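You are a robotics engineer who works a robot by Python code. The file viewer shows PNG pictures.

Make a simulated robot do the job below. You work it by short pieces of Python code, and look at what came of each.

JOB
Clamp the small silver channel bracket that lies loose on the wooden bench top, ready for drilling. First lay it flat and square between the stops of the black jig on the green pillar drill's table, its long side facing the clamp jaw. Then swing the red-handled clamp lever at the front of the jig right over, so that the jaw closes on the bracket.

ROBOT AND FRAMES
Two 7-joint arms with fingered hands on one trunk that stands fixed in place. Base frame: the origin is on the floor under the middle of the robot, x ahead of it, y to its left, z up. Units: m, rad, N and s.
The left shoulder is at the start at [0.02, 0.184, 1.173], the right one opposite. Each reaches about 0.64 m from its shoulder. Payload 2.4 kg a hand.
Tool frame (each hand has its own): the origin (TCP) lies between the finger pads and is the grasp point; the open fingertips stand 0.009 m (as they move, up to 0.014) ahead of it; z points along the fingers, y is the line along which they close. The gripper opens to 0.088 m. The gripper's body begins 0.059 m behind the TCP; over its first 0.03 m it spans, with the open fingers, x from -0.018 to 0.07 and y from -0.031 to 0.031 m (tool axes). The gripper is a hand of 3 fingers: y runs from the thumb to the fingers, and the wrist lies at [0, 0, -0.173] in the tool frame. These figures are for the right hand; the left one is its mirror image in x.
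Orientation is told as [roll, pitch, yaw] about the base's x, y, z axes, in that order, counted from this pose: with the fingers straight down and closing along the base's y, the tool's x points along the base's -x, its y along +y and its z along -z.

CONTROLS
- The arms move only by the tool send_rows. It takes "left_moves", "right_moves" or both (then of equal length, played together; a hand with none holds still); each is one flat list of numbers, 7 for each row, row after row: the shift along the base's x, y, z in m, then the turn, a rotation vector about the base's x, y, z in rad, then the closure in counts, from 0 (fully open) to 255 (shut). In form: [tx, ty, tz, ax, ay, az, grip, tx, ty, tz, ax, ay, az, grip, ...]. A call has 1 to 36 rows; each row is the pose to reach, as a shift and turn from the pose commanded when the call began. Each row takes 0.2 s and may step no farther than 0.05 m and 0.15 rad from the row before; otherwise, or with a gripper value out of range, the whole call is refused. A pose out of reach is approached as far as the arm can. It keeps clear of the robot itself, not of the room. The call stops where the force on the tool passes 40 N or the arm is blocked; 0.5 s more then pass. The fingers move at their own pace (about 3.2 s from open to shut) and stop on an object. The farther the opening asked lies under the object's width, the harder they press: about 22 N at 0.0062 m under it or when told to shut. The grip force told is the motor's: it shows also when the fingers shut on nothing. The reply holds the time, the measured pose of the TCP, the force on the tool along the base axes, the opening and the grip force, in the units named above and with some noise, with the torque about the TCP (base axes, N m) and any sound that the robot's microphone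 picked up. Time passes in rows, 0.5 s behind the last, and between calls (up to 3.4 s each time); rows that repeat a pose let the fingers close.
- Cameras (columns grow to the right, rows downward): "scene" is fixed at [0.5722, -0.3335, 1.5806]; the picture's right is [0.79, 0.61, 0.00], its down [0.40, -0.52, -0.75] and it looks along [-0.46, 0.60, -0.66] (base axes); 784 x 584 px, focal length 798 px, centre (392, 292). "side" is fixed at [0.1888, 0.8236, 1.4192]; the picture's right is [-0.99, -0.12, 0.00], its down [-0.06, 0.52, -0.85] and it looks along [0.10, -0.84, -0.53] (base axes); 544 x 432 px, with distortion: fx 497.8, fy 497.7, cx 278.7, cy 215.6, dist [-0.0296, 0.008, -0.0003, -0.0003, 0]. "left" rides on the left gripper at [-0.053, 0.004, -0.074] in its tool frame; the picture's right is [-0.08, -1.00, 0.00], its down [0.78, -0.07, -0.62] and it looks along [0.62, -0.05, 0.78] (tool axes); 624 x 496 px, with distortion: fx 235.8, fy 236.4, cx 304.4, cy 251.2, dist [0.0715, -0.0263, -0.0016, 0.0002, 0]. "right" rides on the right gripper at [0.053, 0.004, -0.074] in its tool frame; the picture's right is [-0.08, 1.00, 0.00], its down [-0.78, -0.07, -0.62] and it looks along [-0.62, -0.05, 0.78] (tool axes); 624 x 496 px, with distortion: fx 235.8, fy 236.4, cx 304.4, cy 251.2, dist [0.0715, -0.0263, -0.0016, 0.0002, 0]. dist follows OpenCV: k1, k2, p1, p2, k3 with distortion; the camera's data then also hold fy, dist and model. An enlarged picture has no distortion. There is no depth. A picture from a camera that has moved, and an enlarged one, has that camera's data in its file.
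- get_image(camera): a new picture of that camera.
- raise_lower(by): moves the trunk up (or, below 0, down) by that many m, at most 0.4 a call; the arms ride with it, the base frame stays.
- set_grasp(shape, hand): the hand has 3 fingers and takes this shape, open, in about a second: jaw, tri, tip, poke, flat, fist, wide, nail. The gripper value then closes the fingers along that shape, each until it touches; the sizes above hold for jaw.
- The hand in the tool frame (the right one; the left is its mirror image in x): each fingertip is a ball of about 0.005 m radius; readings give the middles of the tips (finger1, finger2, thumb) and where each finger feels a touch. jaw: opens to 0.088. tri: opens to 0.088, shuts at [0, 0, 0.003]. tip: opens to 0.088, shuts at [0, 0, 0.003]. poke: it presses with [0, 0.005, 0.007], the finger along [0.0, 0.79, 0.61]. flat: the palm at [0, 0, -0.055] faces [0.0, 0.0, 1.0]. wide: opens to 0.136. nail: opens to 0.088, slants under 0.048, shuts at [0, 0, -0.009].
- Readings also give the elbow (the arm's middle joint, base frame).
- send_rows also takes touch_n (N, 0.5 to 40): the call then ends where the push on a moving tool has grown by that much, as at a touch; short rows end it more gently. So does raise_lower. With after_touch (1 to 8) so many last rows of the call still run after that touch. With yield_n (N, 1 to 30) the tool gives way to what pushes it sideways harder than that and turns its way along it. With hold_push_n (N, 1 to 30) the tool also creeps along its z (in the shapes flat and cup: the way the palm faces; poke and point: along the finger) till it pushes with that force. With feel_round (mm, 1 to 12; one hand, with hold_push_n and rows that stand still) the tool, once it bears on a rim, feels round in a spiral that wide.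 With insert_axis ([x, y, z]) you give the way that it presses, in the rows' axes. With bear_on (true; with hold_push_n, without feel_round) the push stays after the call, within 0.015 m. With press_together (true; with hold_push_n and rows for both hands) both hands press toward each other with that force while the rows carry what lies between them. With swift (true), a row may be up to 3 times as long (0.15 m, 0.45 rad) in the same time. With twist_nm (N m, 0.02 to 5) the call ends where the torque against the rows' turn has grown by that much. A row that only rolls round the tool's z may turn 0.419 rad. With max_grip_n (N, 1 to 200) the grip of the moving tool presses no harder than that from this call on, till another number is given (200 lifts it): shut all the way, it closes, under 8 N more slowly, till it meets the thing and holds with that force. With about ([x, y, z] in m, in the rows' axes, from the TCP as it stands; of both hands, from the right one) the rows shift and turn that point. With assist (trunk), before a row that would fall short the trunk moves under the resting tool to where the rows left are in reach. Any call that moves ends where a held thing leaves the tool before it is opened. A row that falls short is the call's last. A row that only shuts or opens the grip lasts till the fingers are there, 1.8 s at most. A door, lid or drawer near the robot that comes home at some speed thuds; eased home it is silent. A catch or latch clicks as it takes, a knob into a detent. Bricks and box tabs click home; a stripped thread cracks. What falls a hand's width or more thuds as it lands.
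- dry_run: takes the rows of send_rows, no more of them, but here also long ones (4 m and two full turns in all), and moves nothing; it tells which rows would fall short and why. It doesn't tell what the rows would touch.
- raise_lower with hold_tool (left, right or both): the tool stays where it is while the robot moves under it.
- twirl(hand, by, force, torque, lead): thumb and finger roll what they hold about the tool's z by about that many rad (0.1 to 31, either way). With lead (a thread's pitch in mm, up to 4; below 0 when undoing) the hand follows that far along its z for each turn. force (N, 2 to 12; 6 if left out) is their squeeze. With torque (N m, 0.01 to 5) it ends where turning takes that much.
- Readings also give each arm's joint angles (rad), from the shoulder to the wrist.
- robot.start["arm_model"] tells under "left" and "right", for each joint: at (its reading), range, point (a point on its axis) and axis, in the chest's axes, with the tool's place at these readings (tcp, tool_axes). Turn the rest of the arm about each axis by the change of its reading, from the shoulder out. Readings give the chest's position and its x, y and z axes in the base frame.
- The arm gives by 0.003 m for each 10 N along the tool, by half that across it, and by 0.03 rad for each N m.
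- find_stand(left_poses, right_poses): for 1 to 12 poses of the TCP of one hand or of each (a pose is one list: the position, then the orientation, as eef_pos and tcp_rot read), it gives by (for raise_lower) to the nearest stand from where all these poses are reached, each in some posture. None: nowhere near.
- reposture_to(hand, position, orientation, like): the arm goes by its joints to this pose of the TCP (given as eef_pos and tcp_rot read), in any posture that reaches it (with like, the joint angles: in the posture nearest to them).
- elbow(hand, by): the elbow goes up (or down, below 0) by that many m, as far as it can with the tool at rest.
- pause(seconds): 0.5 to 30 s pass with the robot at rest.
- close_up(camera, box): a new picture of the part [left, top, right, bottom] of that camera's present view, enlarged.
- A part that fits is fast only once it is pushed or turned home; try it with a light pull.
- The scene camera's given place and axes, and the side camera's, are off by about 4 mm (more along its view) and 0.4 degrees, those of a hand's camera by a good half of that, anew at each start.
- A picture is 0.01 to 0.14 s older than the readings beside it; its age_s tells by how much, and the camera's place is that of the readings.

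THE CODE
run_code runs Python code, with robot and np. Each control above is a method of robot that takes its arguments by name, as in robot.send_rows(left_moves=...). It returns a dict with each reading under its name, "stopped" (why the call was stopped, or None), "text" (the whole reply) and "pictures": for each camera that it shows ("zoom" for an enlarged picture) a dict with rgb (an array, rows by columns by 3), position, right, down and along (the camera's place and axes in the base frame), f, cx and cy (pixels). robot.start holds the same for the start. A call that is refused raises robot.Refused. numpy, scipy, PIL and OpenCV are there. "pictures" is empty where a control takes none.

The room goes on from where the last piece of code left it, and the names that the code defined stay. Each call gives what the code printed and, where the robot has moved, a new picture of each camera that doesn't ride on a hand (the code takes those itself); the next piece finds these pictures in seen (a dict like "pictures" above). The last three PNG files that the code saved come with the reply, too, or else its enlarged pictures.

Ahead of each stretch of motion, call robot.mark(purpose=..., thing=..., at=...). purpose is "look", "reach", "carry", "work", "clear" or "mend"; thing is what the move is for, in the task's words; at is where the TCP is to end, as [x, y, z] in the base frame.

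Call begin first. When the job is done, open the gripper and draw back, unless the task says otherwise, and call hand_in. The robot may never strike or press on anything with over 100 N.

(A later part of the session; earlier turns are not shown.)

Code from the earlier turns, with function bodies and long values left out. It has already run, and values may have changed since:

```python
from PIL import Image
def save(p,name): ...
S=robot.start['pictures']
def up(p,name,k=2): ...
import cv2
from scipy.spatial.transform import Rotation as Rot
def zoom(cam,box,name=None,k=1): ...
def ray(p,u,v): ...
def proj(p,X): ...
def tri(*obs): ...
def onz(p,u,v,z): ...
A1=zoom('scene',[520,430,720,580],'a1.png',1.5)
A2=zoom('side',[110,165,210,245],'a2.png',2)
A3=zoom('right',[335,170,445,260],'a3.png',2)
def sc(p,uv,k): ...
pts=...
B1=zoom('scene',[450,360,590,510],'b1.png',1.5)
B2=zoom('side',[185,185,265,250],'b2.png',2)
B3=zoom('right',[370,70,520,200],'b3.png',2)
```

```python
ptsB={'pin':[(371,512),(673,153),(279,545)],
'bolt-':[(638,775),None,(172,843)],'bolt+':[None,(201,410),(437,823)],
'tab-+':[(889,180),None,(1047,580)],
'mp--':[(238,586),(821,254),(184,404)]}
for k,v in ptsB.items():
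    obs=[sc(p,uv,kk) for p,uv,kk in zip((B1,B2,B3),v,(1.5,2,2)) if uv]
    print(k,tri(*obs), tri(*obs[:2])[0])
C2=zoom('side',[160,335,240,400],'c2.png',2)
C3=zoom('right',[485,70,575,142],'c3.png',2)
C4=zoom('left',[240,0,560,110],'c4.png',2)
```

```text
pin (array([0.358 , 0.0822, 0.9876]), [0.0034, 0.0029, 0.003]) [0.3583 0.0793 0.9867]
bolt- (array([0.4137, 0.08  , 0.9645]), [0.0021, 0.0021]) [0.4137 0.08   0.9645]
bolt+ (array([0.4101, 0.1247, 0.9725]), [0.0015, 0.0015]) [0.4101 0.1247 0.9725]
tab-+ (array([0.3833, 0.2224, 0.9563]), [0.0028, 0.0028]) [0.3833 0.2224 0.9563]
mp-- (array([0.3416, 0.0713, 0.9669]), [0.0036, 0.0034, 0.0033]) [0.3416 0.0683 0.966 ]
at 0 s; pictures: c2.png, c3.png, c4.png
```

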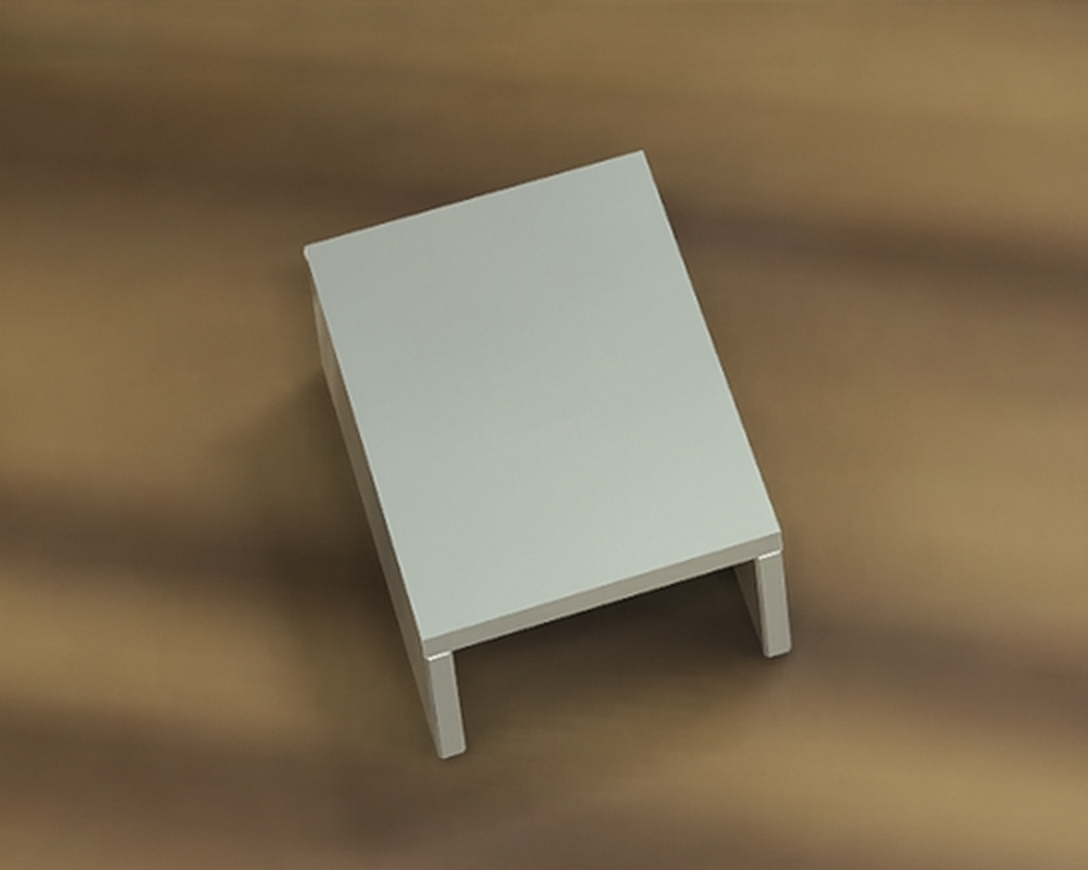

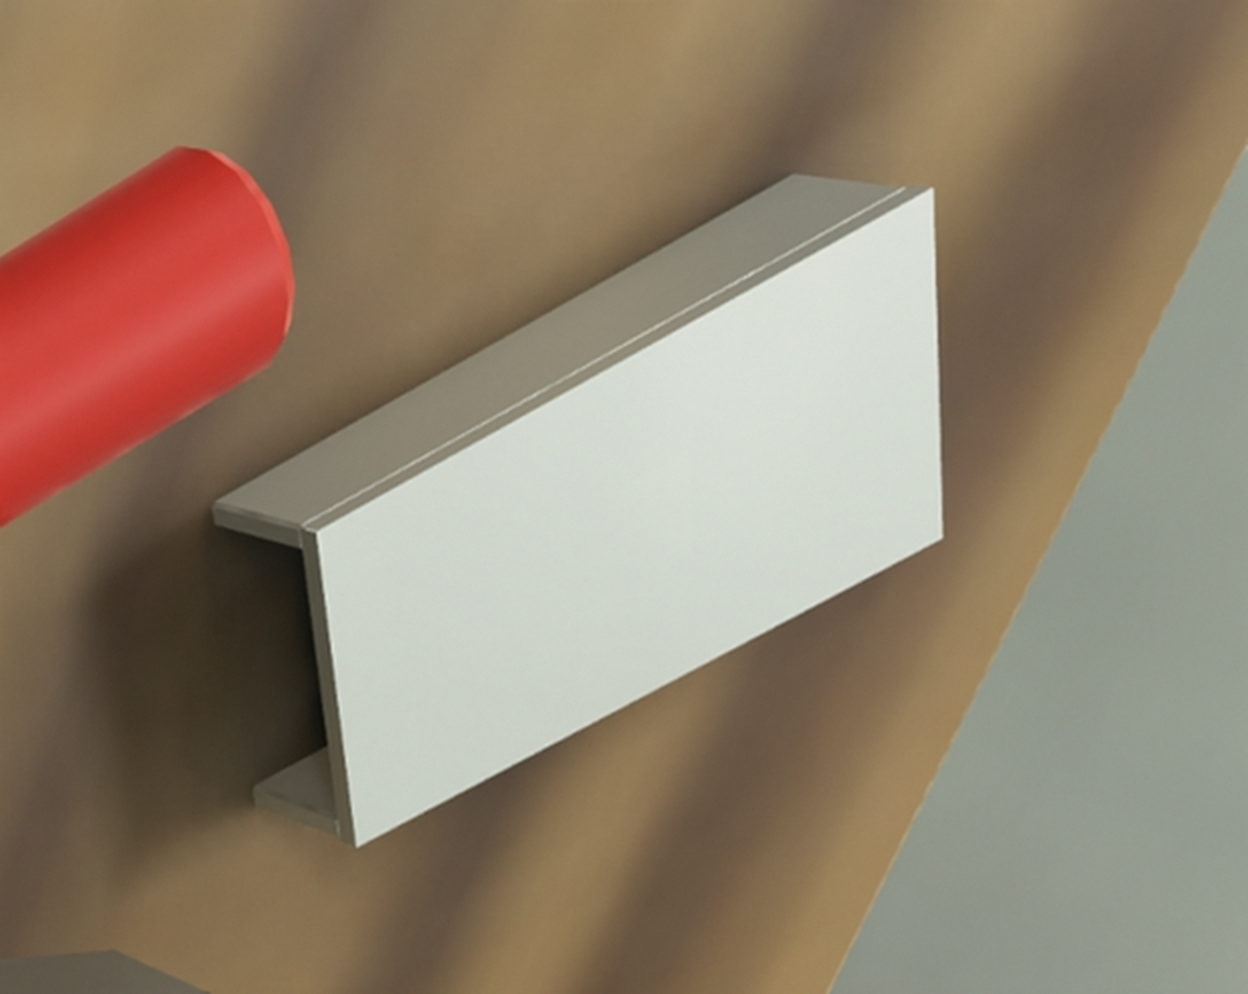

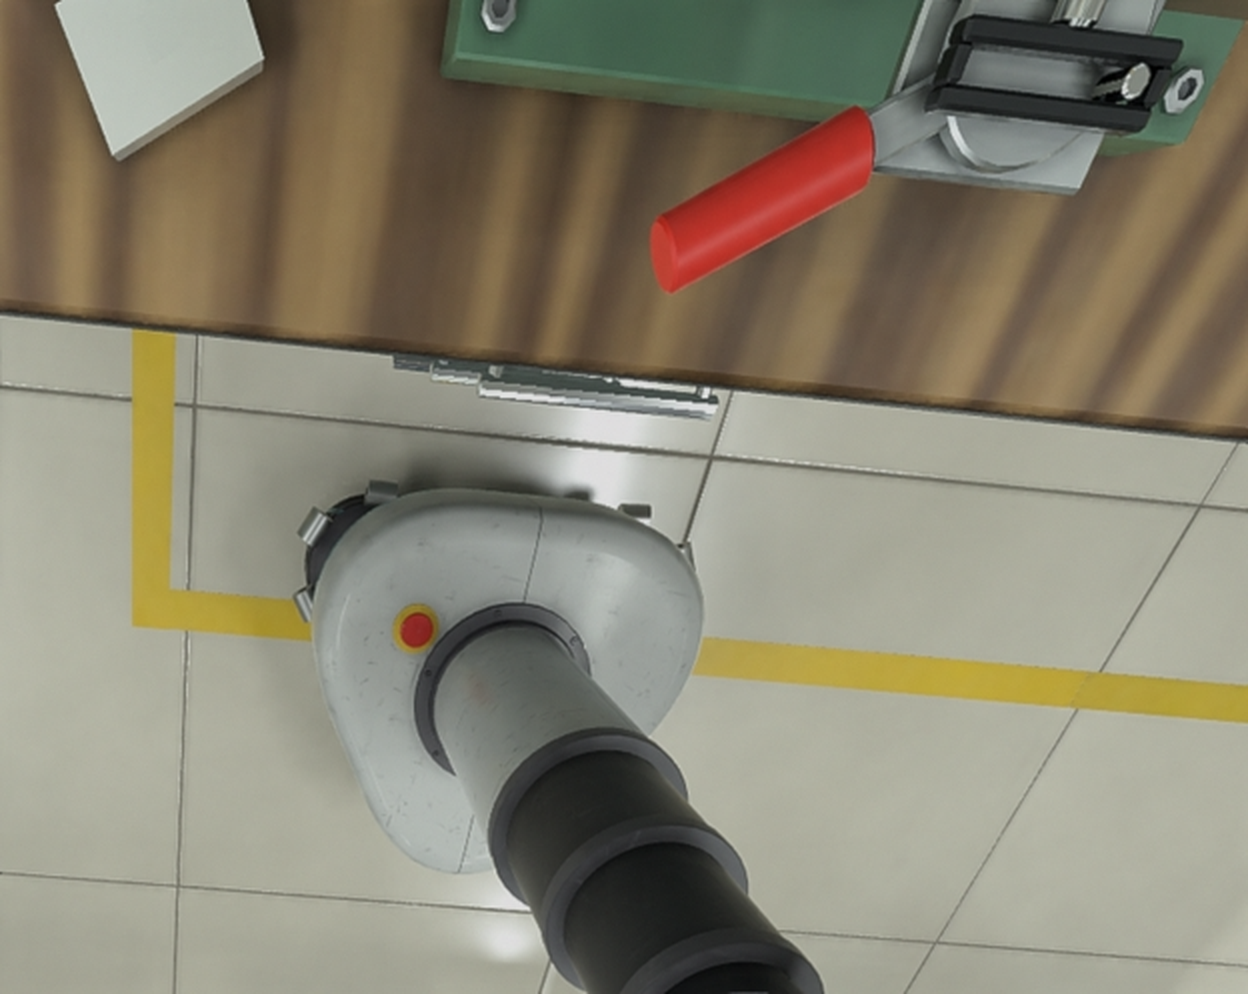

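```python
from scipy.optimize import least_squares
OBS=[] # (name, cam, pic, u, v)
def add(name,cam,p,uv,k): OBS.append((name,cam)+sc(p,uv,k))
for k,v in pts.items():
    for cam,p,uv,kk in zip(('scene','side','right'),(A1,A2,A3),v,(1.5,2,2)):
        if uv: add(k,cam,p,uv,kk)
for k,v in ptsB.items():
    for cam,p,uv,kk in zip(('scene','side','right'),(B1,B2,B3),v,(1.5,2,2)):
        if uv: add(k,cam,p,uv,kk)
for n,uv in {'b+-':(306,247),'b--':(642,150),'b-+':(780,532),'b++':(422,641),'bb-+':(791,652)}.items(): add(n,'side',C2,uv,2)
for n,uv in {'b--':(317,532),'b-+':(933,188),'b++':(942,538),'b+-':(357,847),'bb-+':(795,173)}.items(): add(n,'right',C3,uv,2)
for n,uv in {'b-+':(114,156),'b--':(262,58),'b++':(57,4),'pin':(1135,81),'mp--':(1077,188)}.items(): add(n,'left',C4,uv,2)
for n,uv in {'b-+':(912,115),'b++':(1102,138)}.items(): add(n,'scene',B1,uv,1.5)
CAMS=['scene','side','right','left']
def corr(p,d):
    R=np.stack([p['right'],p['down'],p['along']],1); U,_,Vt=np.linalg.svd(R); R=U@Vt
    q=dict(p); R2=R@Rot.from_rotvec(d[3:]).as_matrix()
    q['position']=np.array(p['position'])+R@d[:3]; q['right'],q['down'],q['along']=R2.T
    return q
def bundle(extra=None):
    names=sorted({o[0] for o in OBS}); 
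    X0=np.array([tri(*[o[2:] for o in OBS if o[0]==n])[0] for n in names])
    sig=np.array([[.004,.004,.006,.007,.007,.007]]*2+[[.0022,.0022,.003,.004,.004,.004]]*2)*0.7
    def res(x):
        D=x[:24].reshape(4,6); X=dict(zip(names,x[24:].reshape(-1,3))); r=[(D/sig).ravel()]
        cache={}
        for n,c,p,u,v in OBS:
            if id(p) not in cache: cache[id(p)]=corr(p,D[CAMS.index(c)])
            r.append((proj(cache[id(p)],X[n])[0]-[u,v])/1.0)
        if extra: r.append(np.array(extra(X)))
        return np.concatenate(r)
    s=least_squares(res,np.r_[np.zeros(24),X0.ravel()],x_scale=1e-3,loss='soft_l1',f_scale=2)
    cov=np.linalg.inv(s.jac.T@s.jac); sd=np.sqrt(np.diag(cov))
    return dict(zip(CAMS,s.x[:24].reshape(4,6))),dict(zip(names,s.x[24:].reshape(-1,3))),dict(zip(names,sd[24:].reshape(-1,3))),s
def ex(X):
    r=[]
    for g in (['jaw-+','jaw++','jaw+-','jaw--'],['back-+','back++','back+-','back--'],['R-+','R--','R+-','R++','L-+','L--','L+-','L++'],['b+-','b--','b-+','b++']):
        z=np.array([X[n][2] for n in g]); r+=list((z-z.mean())/0.0002)
    return r
D,X,SD,s=bundle(ex)
np.set_printoptions(precision=4,suppress=True,linewidth=160)
for c in D: print(c,D[c])
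for n in X: print(n,X[n],SD[n])
print(np.abs(s.fun).max(), np.sqrt((s.fun**2).mean()))
E1=zoom('scene',[440,0,784,480],'e1.png',1.5)
E2=zoom('side',[0,0,260,240],'e2.png',2)
E3=zoom('right',[380,240,624,496],'e3.png',2)
```

```text
scene [ 0.0022 -0.0016 -0.003   0.0056 -0.0036 -0.0016]
side [-0.001  -0.0011 -0.     -0.0029 -0.0023  0.0022]
right [-0.     -0.0007  0.0004  0.0004 -0.0004 -0.0024]
left [ 0.0002  0.0001  0.0009  0.0012 -0.0021  0.003 ]
L++ [0.508  0.1422 0.9835] [0.0016 0.0013 0.0018]
L+- [0.5081 0.1362 0.9835] [0.0016 0.0013 0.0018]
L-+ [0.4704 0.1419 0.9835] [0.0015 0.0013 0.0018]
L-- [0.4703 0.1359 0.9835] [0.0015 0.0013 0.0018]
R++ [0.5078 0.0691 0.9834] [0.0016 0.0013 0.0018]
R+- [0.5077 0.063  0.9834] [0.0016 0.0013 0.0018]
R-+ [0.4705 0.0688 0.9834] [0.0015 0.0013 0.0018]
R-- [0.4703 0.0626 0.9835] [0.0015 0.0013 0.0018]
b++ [0.3734 0.3672 0.8411] [0.0015 0.0016 0.0024]
b+- [0.4017 0.3147 0.8411] [0.0015 0.0015 0.0024]
b-+ [0.3382 0.3483 0.8411] [0.0014 0.0015 0.0024]
b-- [0.3667 0.2958 0.8412] [0.0014 0.0014 0.0024]
back++ [0.5177 0.1373 0.9901] [0.0016 0.0013 0.0018]
back+- [0.5179 0.0677 0.9902] [0.0016 0.0013 0.0018]
back-+ [0.5102 0.1372 0.9902] [0.0016 0.0013 0.0018]
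back-- [0.5103 0.0679 0.9902] [0.0016 0.0013 0.0018]
bb-+ [0.3384 0.3483 0.8213] [0.0015 0.0016 0.0025]
bolt+ [0.4116 0.1251 0.9706] [0.0014 0.0013 0.0019]
bolt- [0.4113 0.0796 0.9701] [0.0014 0.0013 0.0019]
jaw++ [0.4422 0.1312 0.9902] [0.0014 0.0012 0.0018]
jaw+- [0.4421 0.0738 0.9902] [0.0014 0.0013 0.0018]
jaw-+ [0.4327 0.1309 0.9901] [0.0014 0.0012 0.0018]
jaw-- [0.4327 0.0736 0.9902] [0.0014 0.0012 0.0018]
mp-- [0.3411 0.0732 0.9679] [0.0013 0.0013 0.0019]
pin [0.3576 0.0842 0.9886] [0.0013 0.0012 0.0018]
pl++ [0.5377 0.1762 0.9746] [0.0016 0.0013 0.0019]
pl+- [0.5376 0.0293 0.9744] [0.0017 0.0014 0.002 ]
pl-+ [0.4408 0.176  0.9741] [0.0014 0.0013 0.0019]
pl-- [0.4406 0.029  0.9743] [0.0014 0.0013 0.0019]
tab-+ [0.3811 0.2202 0.9626] [0.0013 0.0014 0.002 ]
1.6744052712696202 0.4682869201327858
at 0 s; pictures: e1.png, e2.png, e3.png
```

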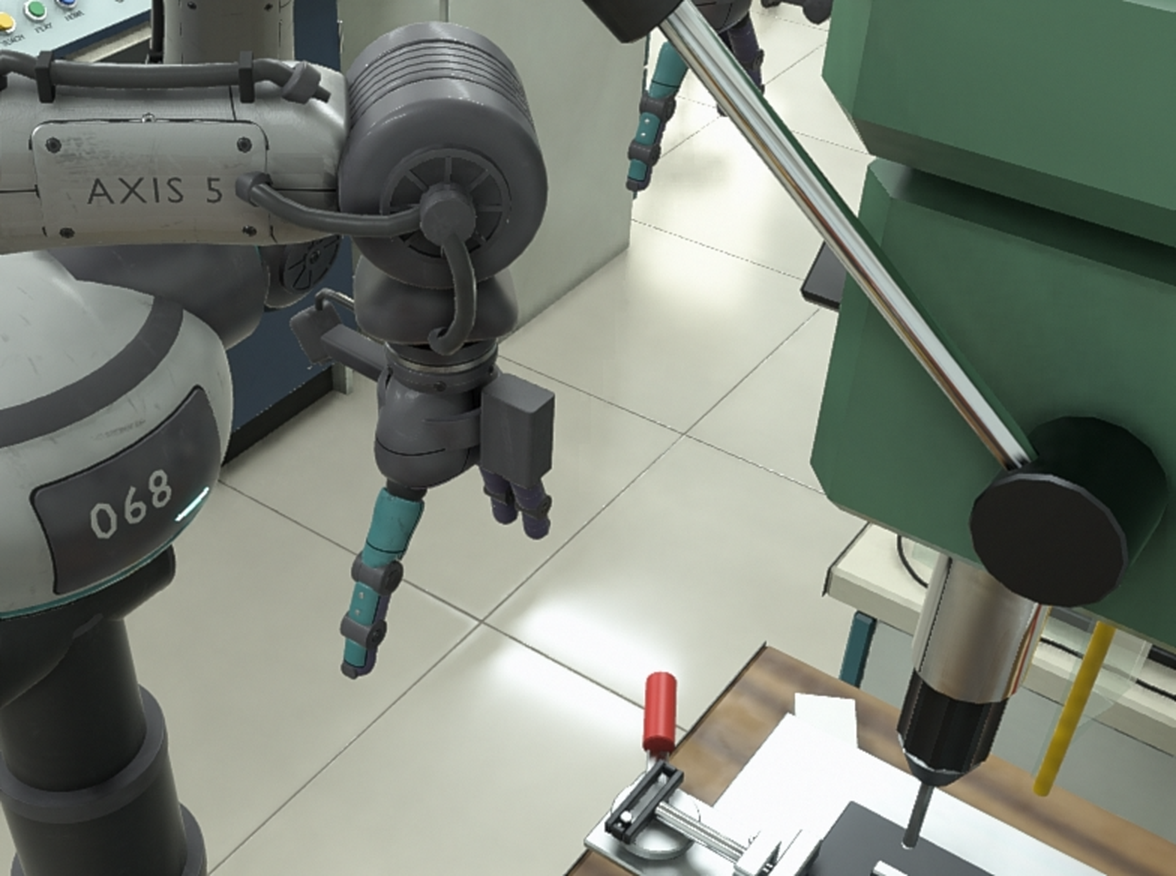

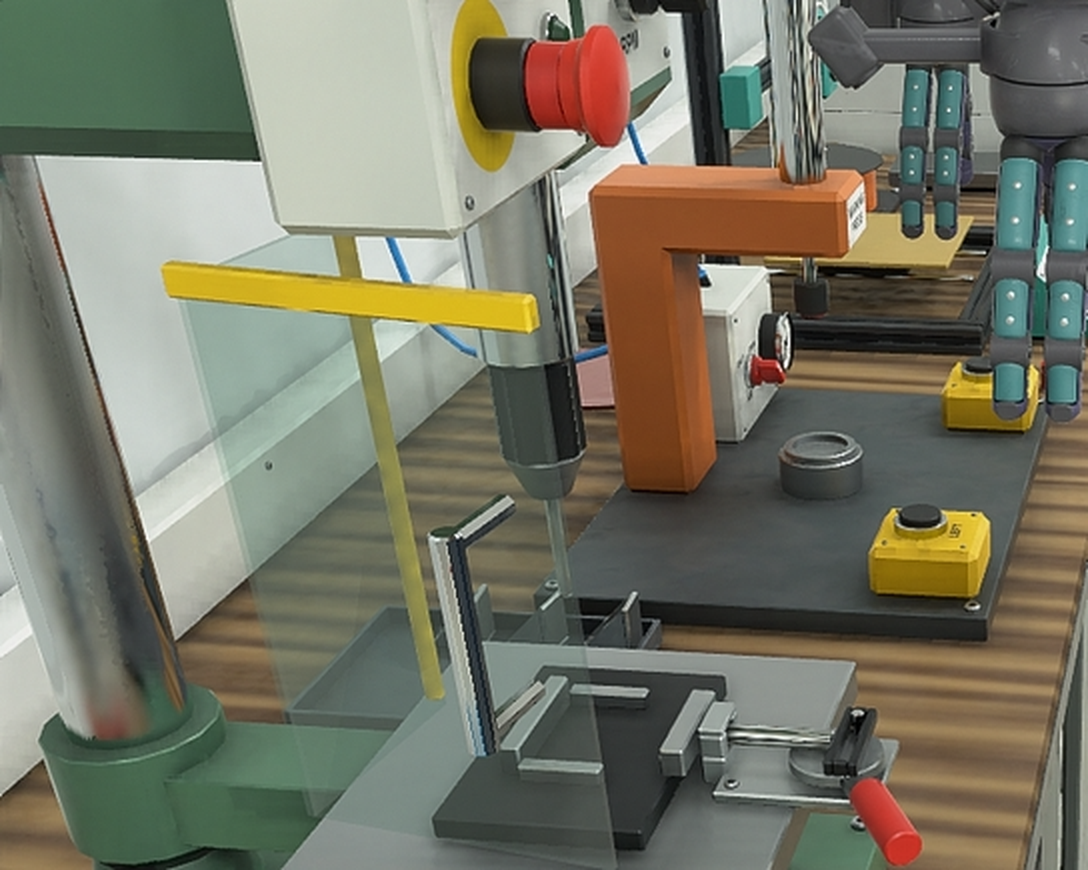

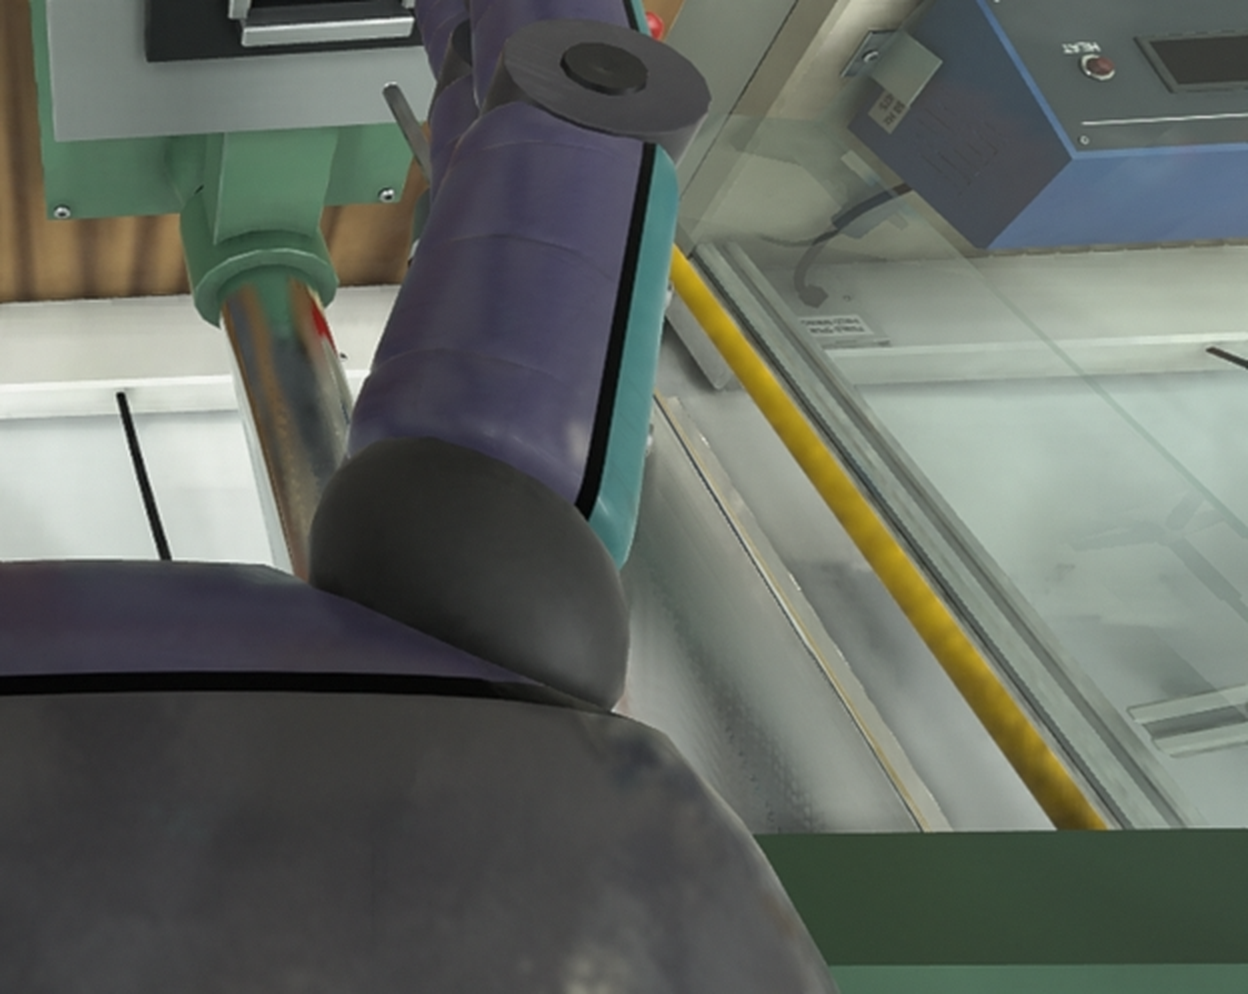

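```python
def cs(p,c): return corr(p,D[c])
e1,e2,e3=cs(E1,'scene'),cs(E2,'side'),cs(E3,'right')
print('bit',tri(sc(e1,(908,845),1.5),sc(e2,(566,597),2),sc(e3,(392,88),2)))
print('chuck bottom',tri(sc(e1,(930,775),1.5),sc(e2,(550,490),2)))
print('rod bottom',tri(sc(e1,(1045,790),1.5),sc(e2,(434,695),2)))
def ony(p,u,v,y):
    o,d=ray(p,u,v);return o+d*(y-o[1])/d[1]
def onx(p,u,v,x):
    o,d=ray(p,u,v);return o+d*(x-o[0])/d[0]
for n,uv in {'cone r':(584,452),'cone l':(503,452),'chuck top r':(576,362),'quill r':(575,345),'quill l':(478,345),'cone bot r':(572,490)}.items(): print(n,ony(*sc(e2,uv,2),0.1024))
F1=zoom('scene',[270,130,470,390],'f1.png',1.7)
F2=zoom('side',[205,0,345,120],'f2.png',2)
F3=zoom('scene',[460,0,620,120],'f3.png',1.5)
```

```text
bit (array([0.4889, 0.1028, 1.0532]), [0.0005, 0.0003, 0.0003])
chuck bottom (array([0.4897, 0.0993, 1.105 ]), [0.0008, 0.0008])
rod bottom (array([0.5239, 0.1804, 1.0418]), [0.0003, 0.0003])
cone r [0.4708 0.1024 1.1253]
cone l [0.5085 0.1024 1.1236]
chuck top r [0.4688 0.1024 1.1664]
quill r [0.4682 0.1024 1.1739]
quill l [0.5118 0.1024 1.1723]
cone bot r [0.4789 0.1024 1.1068]
at 0 s; pictures: f1.png, f2.png, f3.png
```

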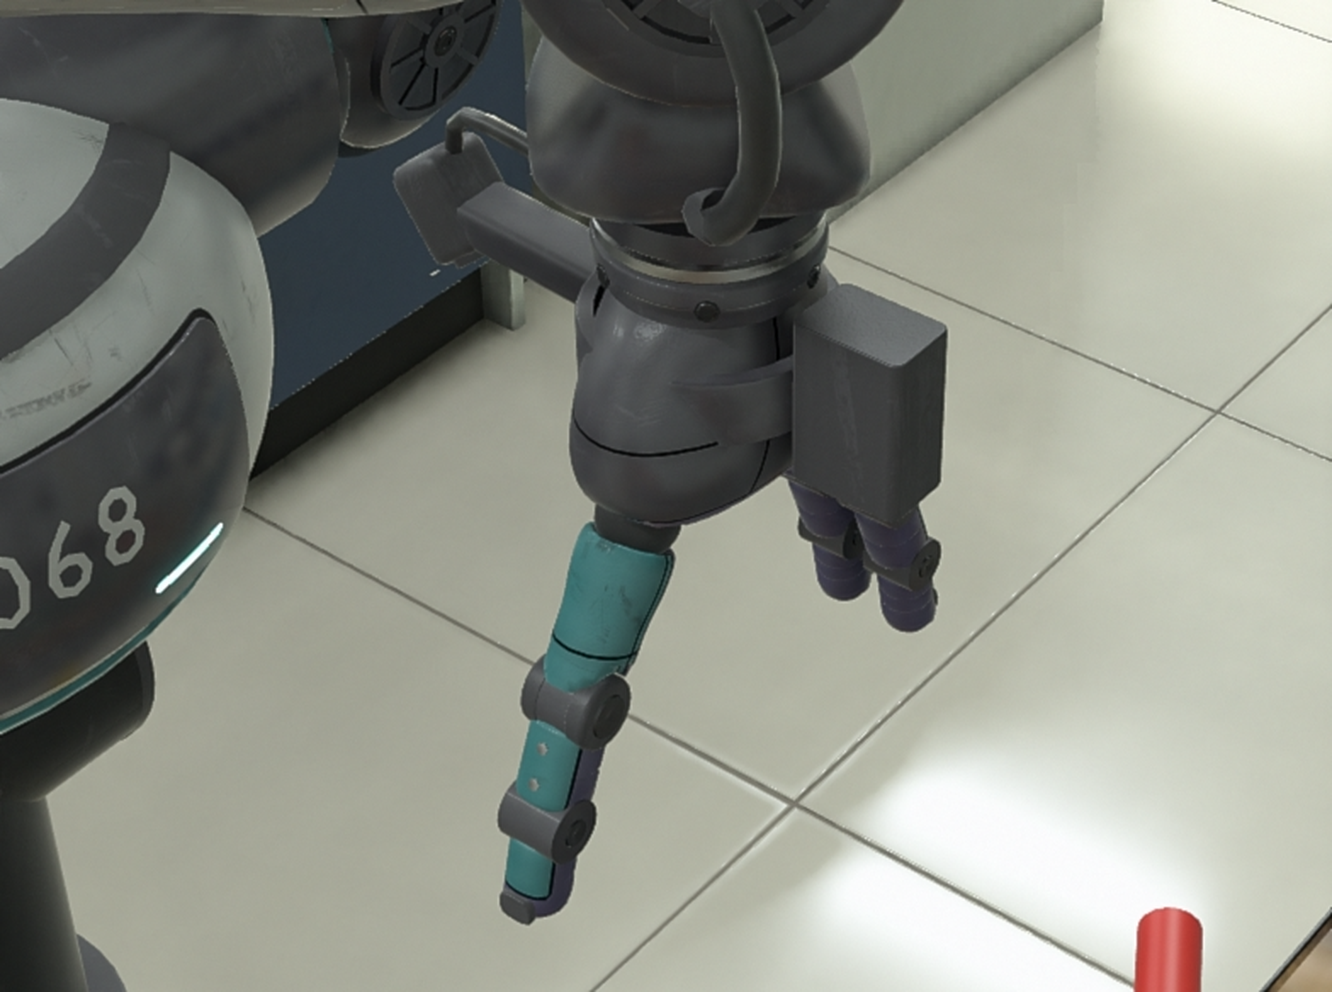

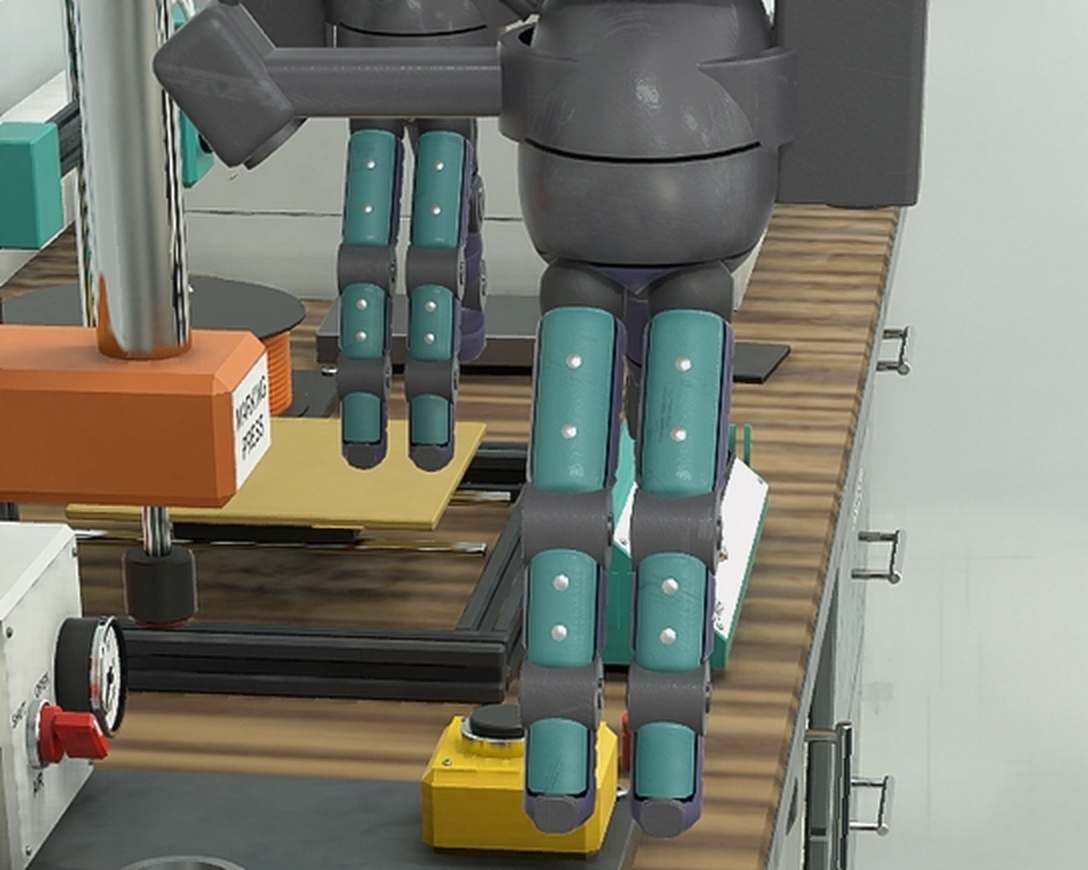

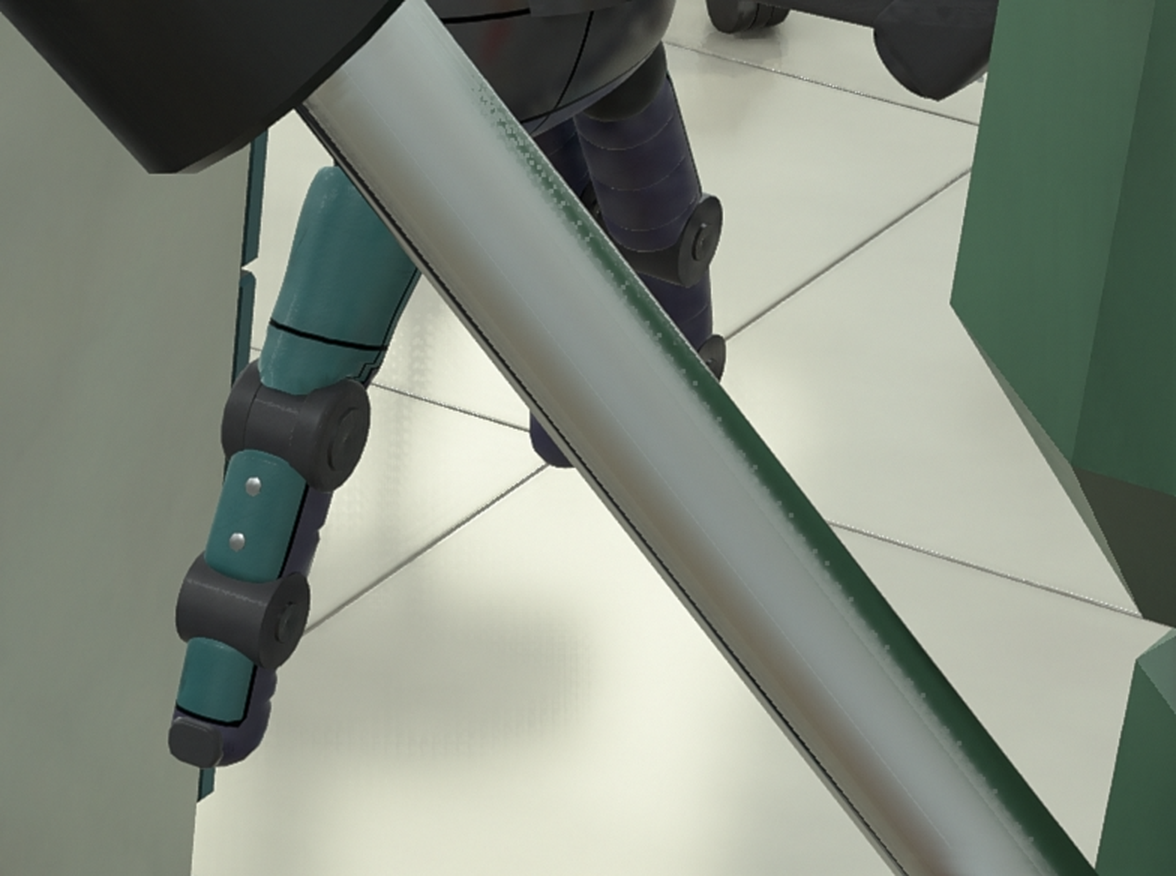

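```python
f1,f2,f3=cs(F1,'scene'),cs(F2,'side'),cs(F3,'scene')
st=robot.start
L0=np.array(st['left_eef_pos']);R0=np.array(st['right_eef_pos'])
print('left hand outline rel TCP')
for n,uv,dy in [('blk br',(915,205),0.011),('blk bl',(780,203),0.011),('cam far',(155,65),0.004),('cam low',(240,167),0.012),('cam top',(225,3),-0.004),('palm l',(520,170),0),('palm r',(777,170),0),('tip1',(558,800),0.049),('tip2',(666,802),0.049)]:
    print(n,ony(*sc(f2,uv,2),L0[1]+dy)-L0)
print('right hand')
for n,uv,dy in [('blk top +x-y',(905,366),-0.011),('blk top +x+y',(946,328),0.011),('blk bot +x-y',(903,528),-0.011),('blk top -x-y',(797,315),-0.011),('thumb',(540,885),-0.05),('f2',(907,603),0.049),('f1',(843,573),0.049)]:
    print(n,ony(*sc(f1,uv,1.7),R0[1]+dy)-R0)
print('r tips',tri(sc(f1,(907,603),1.7),sc(f2,(364,447),2)),tri(sc(f1,(843,573),1.7),sc(f2,(431,449),2)), R0+[0.008,0.049,-0.003])
# head
print('head front-bottom corner', [ony(*sc(e1,(832,505),1.5),y) for y in (0.03,0.04,0.05)])
print('side head lower corner',[ony(*sc(e2,(670,78),2),y) for y in (0.03,0.04,0.05)], tri(sc(e1,(811,465),1.5),sc(e2,(670,80),2)))
print('head bottom edge in right cam',[onx(*sc(e3,(1000,830),2),x) for x in (0.42,0.43,0.44,0.45)])
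print('head bottom edge side', [ony(*sc(e2,(200,158),2),y) for y in (0.15,0.16,0.17)])
for n,uv in {'guard top r':(535,310),'guard top l':(165,275),'handle top':(445,535),'handle bot':(484,750),'handle top root':(507,503),'box bl':(290,233),'box br':(462,236),'estop':(628,85)}.items():
    print(n,[ony(*sc(e2,uv,2),y).round(3) for y in (0.18,0.22,0.26,0.30,0.34)])
a2=cs(A2,'side')
print('guard low corner',[ony(*sc(a2,(625,815),2),y).round(3) for y in (0.18,0.22,0.26,0.30,0.34)])
G1=zoom('scene',[660,300,784,450],'g1.png',1.5)
G2=zoom('right',[470,250,624,480],'g2.png',2)
G3=zoom('side',[30,50,200,260],'g3.png',2.4)
```

```text
left hand outline rel TCP
blk br [-0.0382  0.011   0.0694]
blk bl [-0.0194  0.011   0.0692]
cam far [0.0701 0.004  0.0846]
cam low [0.0569 0.012  0.0727]
cam top [ 0.0613 -0.004   0.0917]
palm l [ 0.0187 -0.      0.0708]
palm r [-0.0181 -0.      0.0715]
tip1 [ 0.0075  0.049  -0.0049]
tip2 [-0.0079  0.049  -0.0045]
right hand
blk top +x-y [ 0.0447 -0.011   0.104 ]
blk top +x+y [0.0371 0.011  0.095 ]
blk bot +x-y [ 0.0455 -0.011   0.0736]
blk top -x-y [ 0.0248 -0.011   0.1045]
thumb [ 0.0011 -0.05   -0.0012]
f2 [ 0.0065  0.049  -0.0032]
f1 [-0.0084  0.049  -0.0035]
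r tips (array([0.3322, 0.0288, 1.2083]), [0.0006, 0.0006]) (array([0.3172, 0.0286, 1.2082]), [0.0005, 0.0005]) [0.3341 0.0272 1.2102]
head front-bottom corner [array([0.447 , 0.03  , 1.2772]), array([0.4435, 0.04  , 1.2688]), array([0.44  , 0.05  , 1.2604])]
side head lower corner [array([0.4369, 0.03  , 1.2697]), array([0.4338, 0.04  , 1.2716]), array([0.4307, 0.05  , 1.2735])] (array([0.4301, 0.0504, 1.2728]), [0.0005, 0.0005])
head bottom edge in right cam [array([0.42  , 0.0899, 1.2624]), array([0.43  , 0.0971, 1.2608]), array([0.44  , 0.1043, 1.2592]), array([0.45  , 0.1115, 1.2576])]
head bottom edge side [array([0.5909, 0.15  , 1.2594]), array([0.585 , 0.16  , 1.2618]), array([0.579 , 0.17  , 1.2641])]
guard top r [array([0.452, 0.18 , 1.214]), array([0.436, 0.22 , 1.226]), array([0.42 , 0.26 , 1.239]), array([0.403, 0.3  , 1.252]), array([0.387, 0.34 , 1.265])]
guard top l [array([0.599, 0.18 , 1.222]), array([0.573, 0.22 , 1.235]), array([0.548, 0.26 , 1.247]), array([0.523, 0.3  , 1.259]), array([0.497, 0.34 , 1.271])]
handle top [array([0.505, 0.18 , 1.118]), array([0.485, 0.22 , 1.137]), array([0.466, 0.26 , 1.156]), array([0.446, 0.3  , 1.174]), array([0.427, 0.34 , 1.193])]
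handle bot [array([0.506, 0.18 , 1.015]), array([0.486, 0.22 , 1.04 ]), array([0.466, 0.26 , 1.065]), array([0.447, 0.3  , 1.09 ]), array([0.427, 0.34 , 1.116])]
handle top root [array([0.476, 0.18 , 1.134]), array([0.458, 0.22 , 1.151]), array([0.44 , 0.26 , 1.169]), array([0.423, 0.3  , 1.187]), array([0.405, 0.34 , 1.205])]
box bl [array([0.544, 0.18 , 1.24 ]), array([0.522, 0.22 , 1.251]), array([0.5  , 0.26 , 1.262]), array([0.478, 0.3  , 1.273]), array([0.456, 0.34 , 1.285])]
box br [array([0.476, 0.18 , 1.241]), array([0.458, 0.22 , 1.252]), array([0.441, 0.26 , 1.263]), array([0.423, 0.3  , 1.274]), array([0.405, 0.34 , 1.285])]
estop [array([0.406, 0.18 , 1.295]), array([0.392, 0.22 , 1.303]), array([0.379, 0.26 , 1.311]), array([0.365, 0.3  , 1.319]), array([0.352, 0.34 , 1.326])]
guard low corner [array([0.453, 0.18 , 0.955]), array([0.436, 0.22 , 0.984]), array([0.42 , 0.26 , 1.012]), array([0.404, 0.3  , 1.041]), array([0.387, 0.34 , 1.07 ])]
at 0 s; pictures: g1.png, g2.png, g3.png
```

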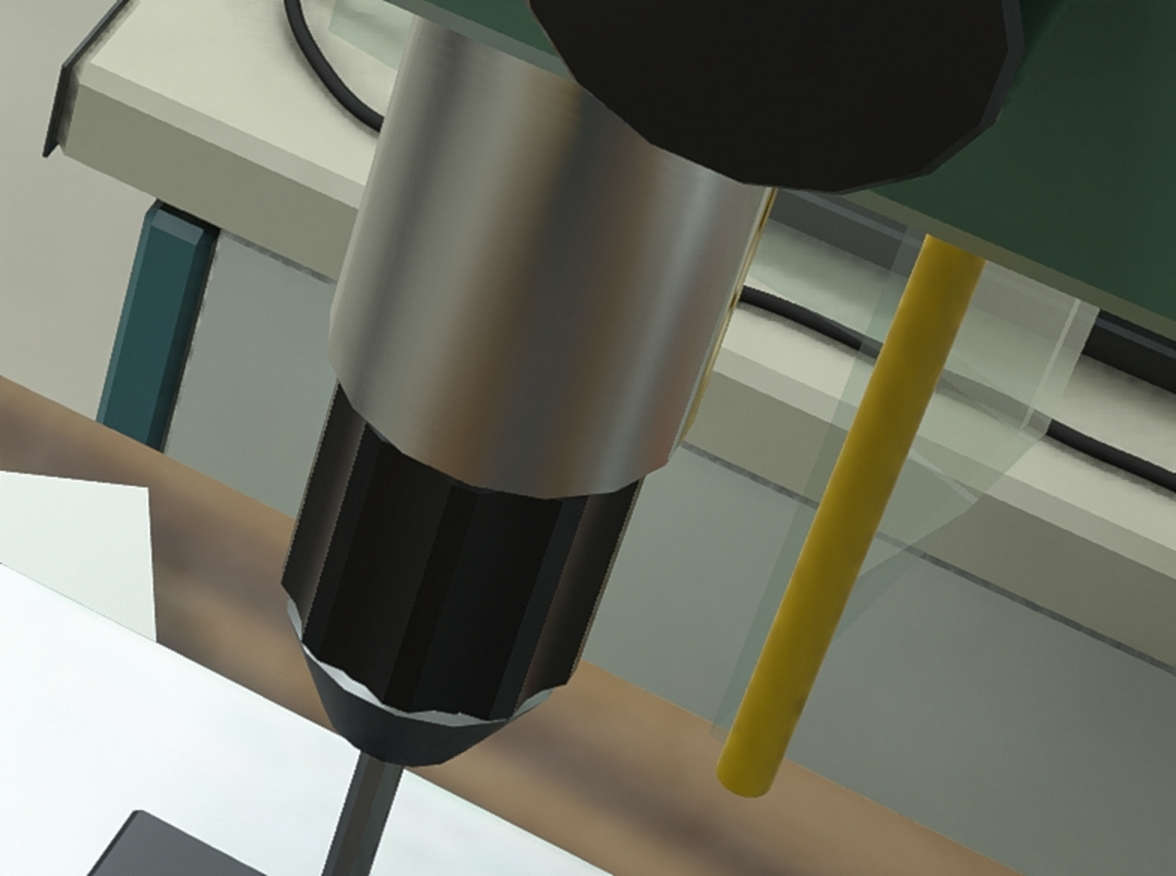

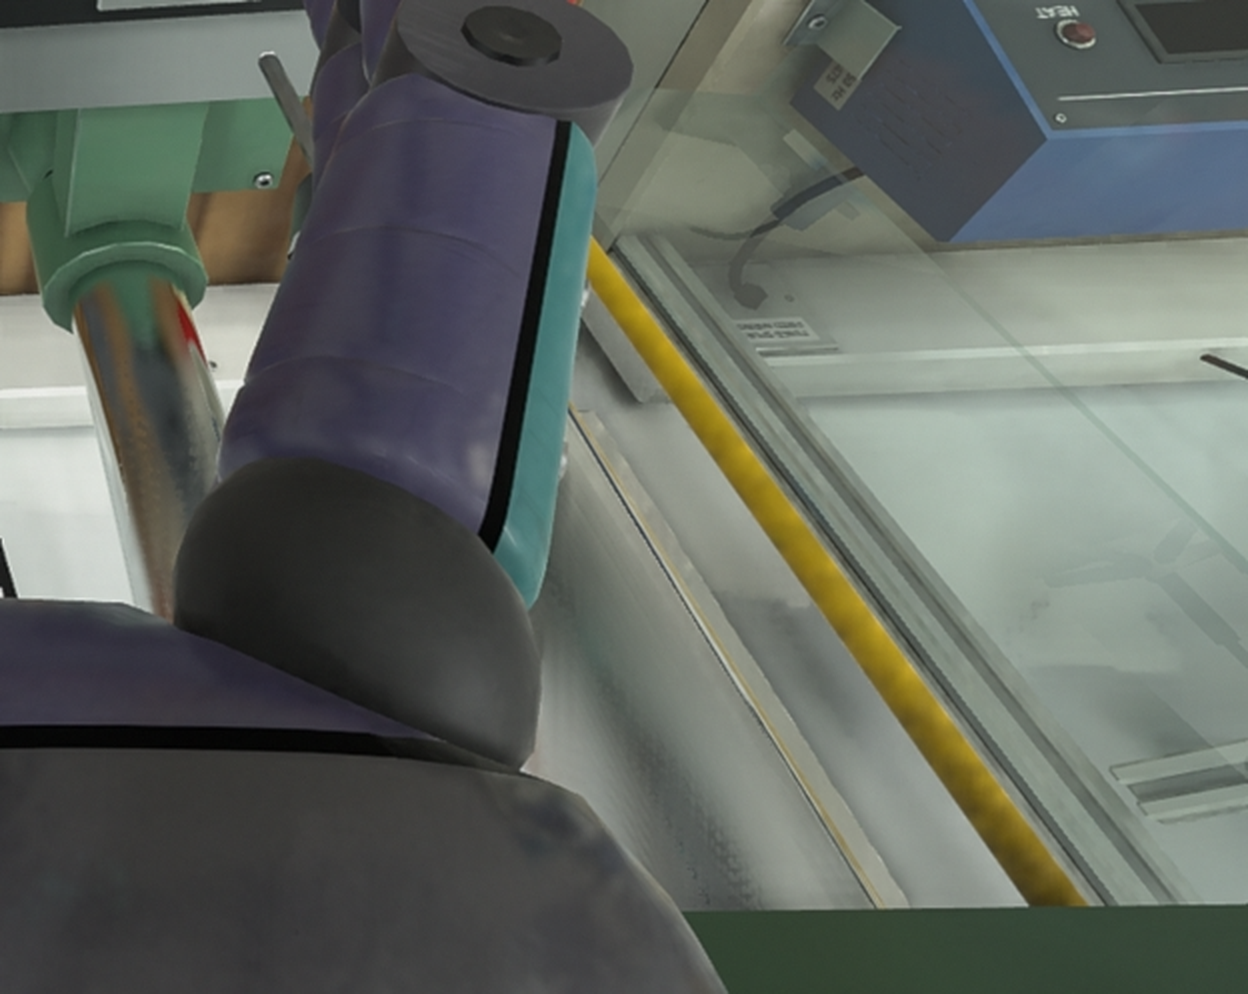

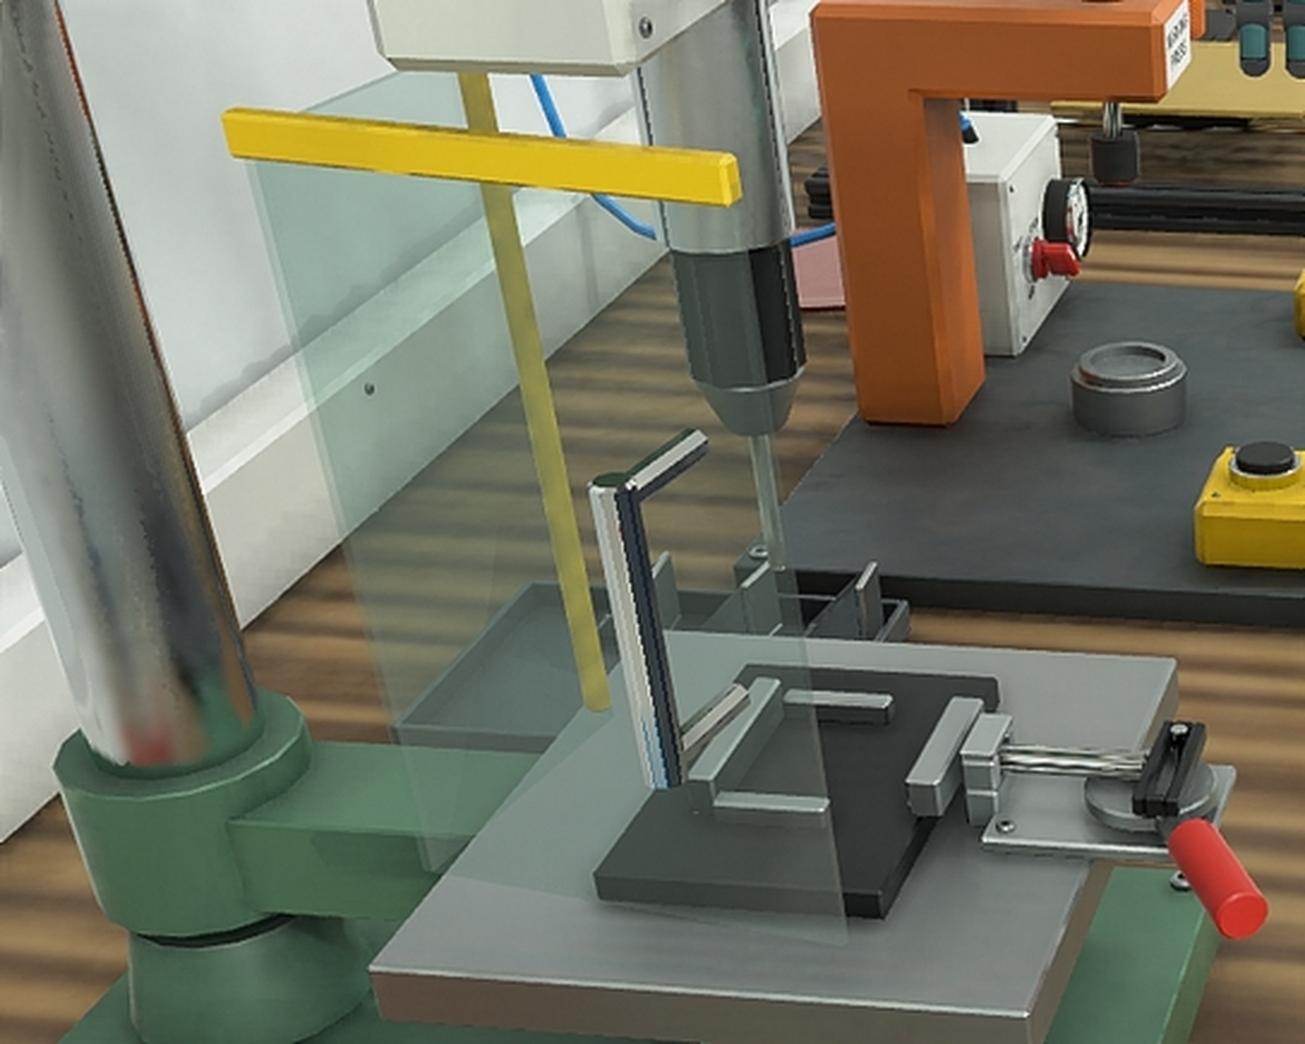

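```python
g1=cs(G1,'scene')
print('guard corner',tri(sc(g1,(331,35),1.5),sc(a2,(625,815),2)))
RD=np.diag([-1.,1,-1])
def R_of(rpy): return Rot.from_euler('xyz',rpy).as_matrix()@RD
def rpy_of(R): return Rot.from_matrix(R@RD).as_euler('xyz')
bc=np.mean([X[n] for n in ('b++','b+-','b-+','b--')],0)
lv=(X['b++']-X['b+-']+X['b-+']-X['b--'])/2; wv=(X['b++']-X['b-+']+X['b+-']-X['b--'])/2
print(bc,np.linalg.norm(lv),np.linalg.norm(wv),np.degrees(np.arctan2(lv[1],lv[0]))-90,np.degrees(np.arctan2(wv[1],wv[0])))
byaw=np.radians(28.4); TH=np.radians(54)
Rg=R_of([0,-TH,byaw]); Rp=R_of([0,-TH,0]); print(Rg)
cmdP=np.array(st['left_eef_pos']); cmdR=R_of(st['left_tcp_rot'])
def rows_from(poses,P0=None,R0_=None):
    P0=cmdP if P0 is None else P0; R0_=cmdR if R0_ is None else R0_
    out=[]
    for p,R,g in poses: out+=list(np.array(p)-P0)+list(Rot.from_matrix(R@R0_.T).as_rotvec())+[g]
    return [float(v) for v in out]
pg=bc+[0,0,-0.002]-0.003*Rg[:,2]
pp=np.array([0.488,0.1024,0.9922])-0.003*Rp[:,2]
test=[(pg+[-0.018,-0.01,0.045],Rg,0),(pg,Rg,0),(pg+[0,0,0.03],Rg,0),([0.35,0.30,1.025],R_of([0,-TH,0.3]),0),([0.40,0.13,1.03],Rp,0),(pp+[-0.01,0,0.028],Rp,0),(pp,Rp,0)]
r=robot.dry_run(left_moves=rows_from(test)); print(r)
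```

```text
guard corner (array([0.4048, 0.297 , 1.0393]), [0.0002, 0.0002])
[0.37   0.3315 0.8411] 0.05972183159598161 0.03984008800084058 28.368106982809067 28.37228671102679
[[-0.517  -0.4756  0.7117]
 [-0.2796  0.8796  0.3848]
 [-0.809   0.     -0.5878]]
{'stopped': None, 'text': 'every row is in reach\nleft fingertips at the last pose, as now bent (base frame): [[0.491, 0.152, 0.999], [0.482, 0.152, 0.986], [0.487, 0.053, 0.993]]', 'every row is in reach': '', 'left fingertips at the last pose, as now bent (base frame)': [[0.491, 0.152, 0.999], [0.482, 0.152, 0.986], [0.487, 0.053, 0.993]], 'pictures': {}}
at 0 s; pictures: scene, side
```

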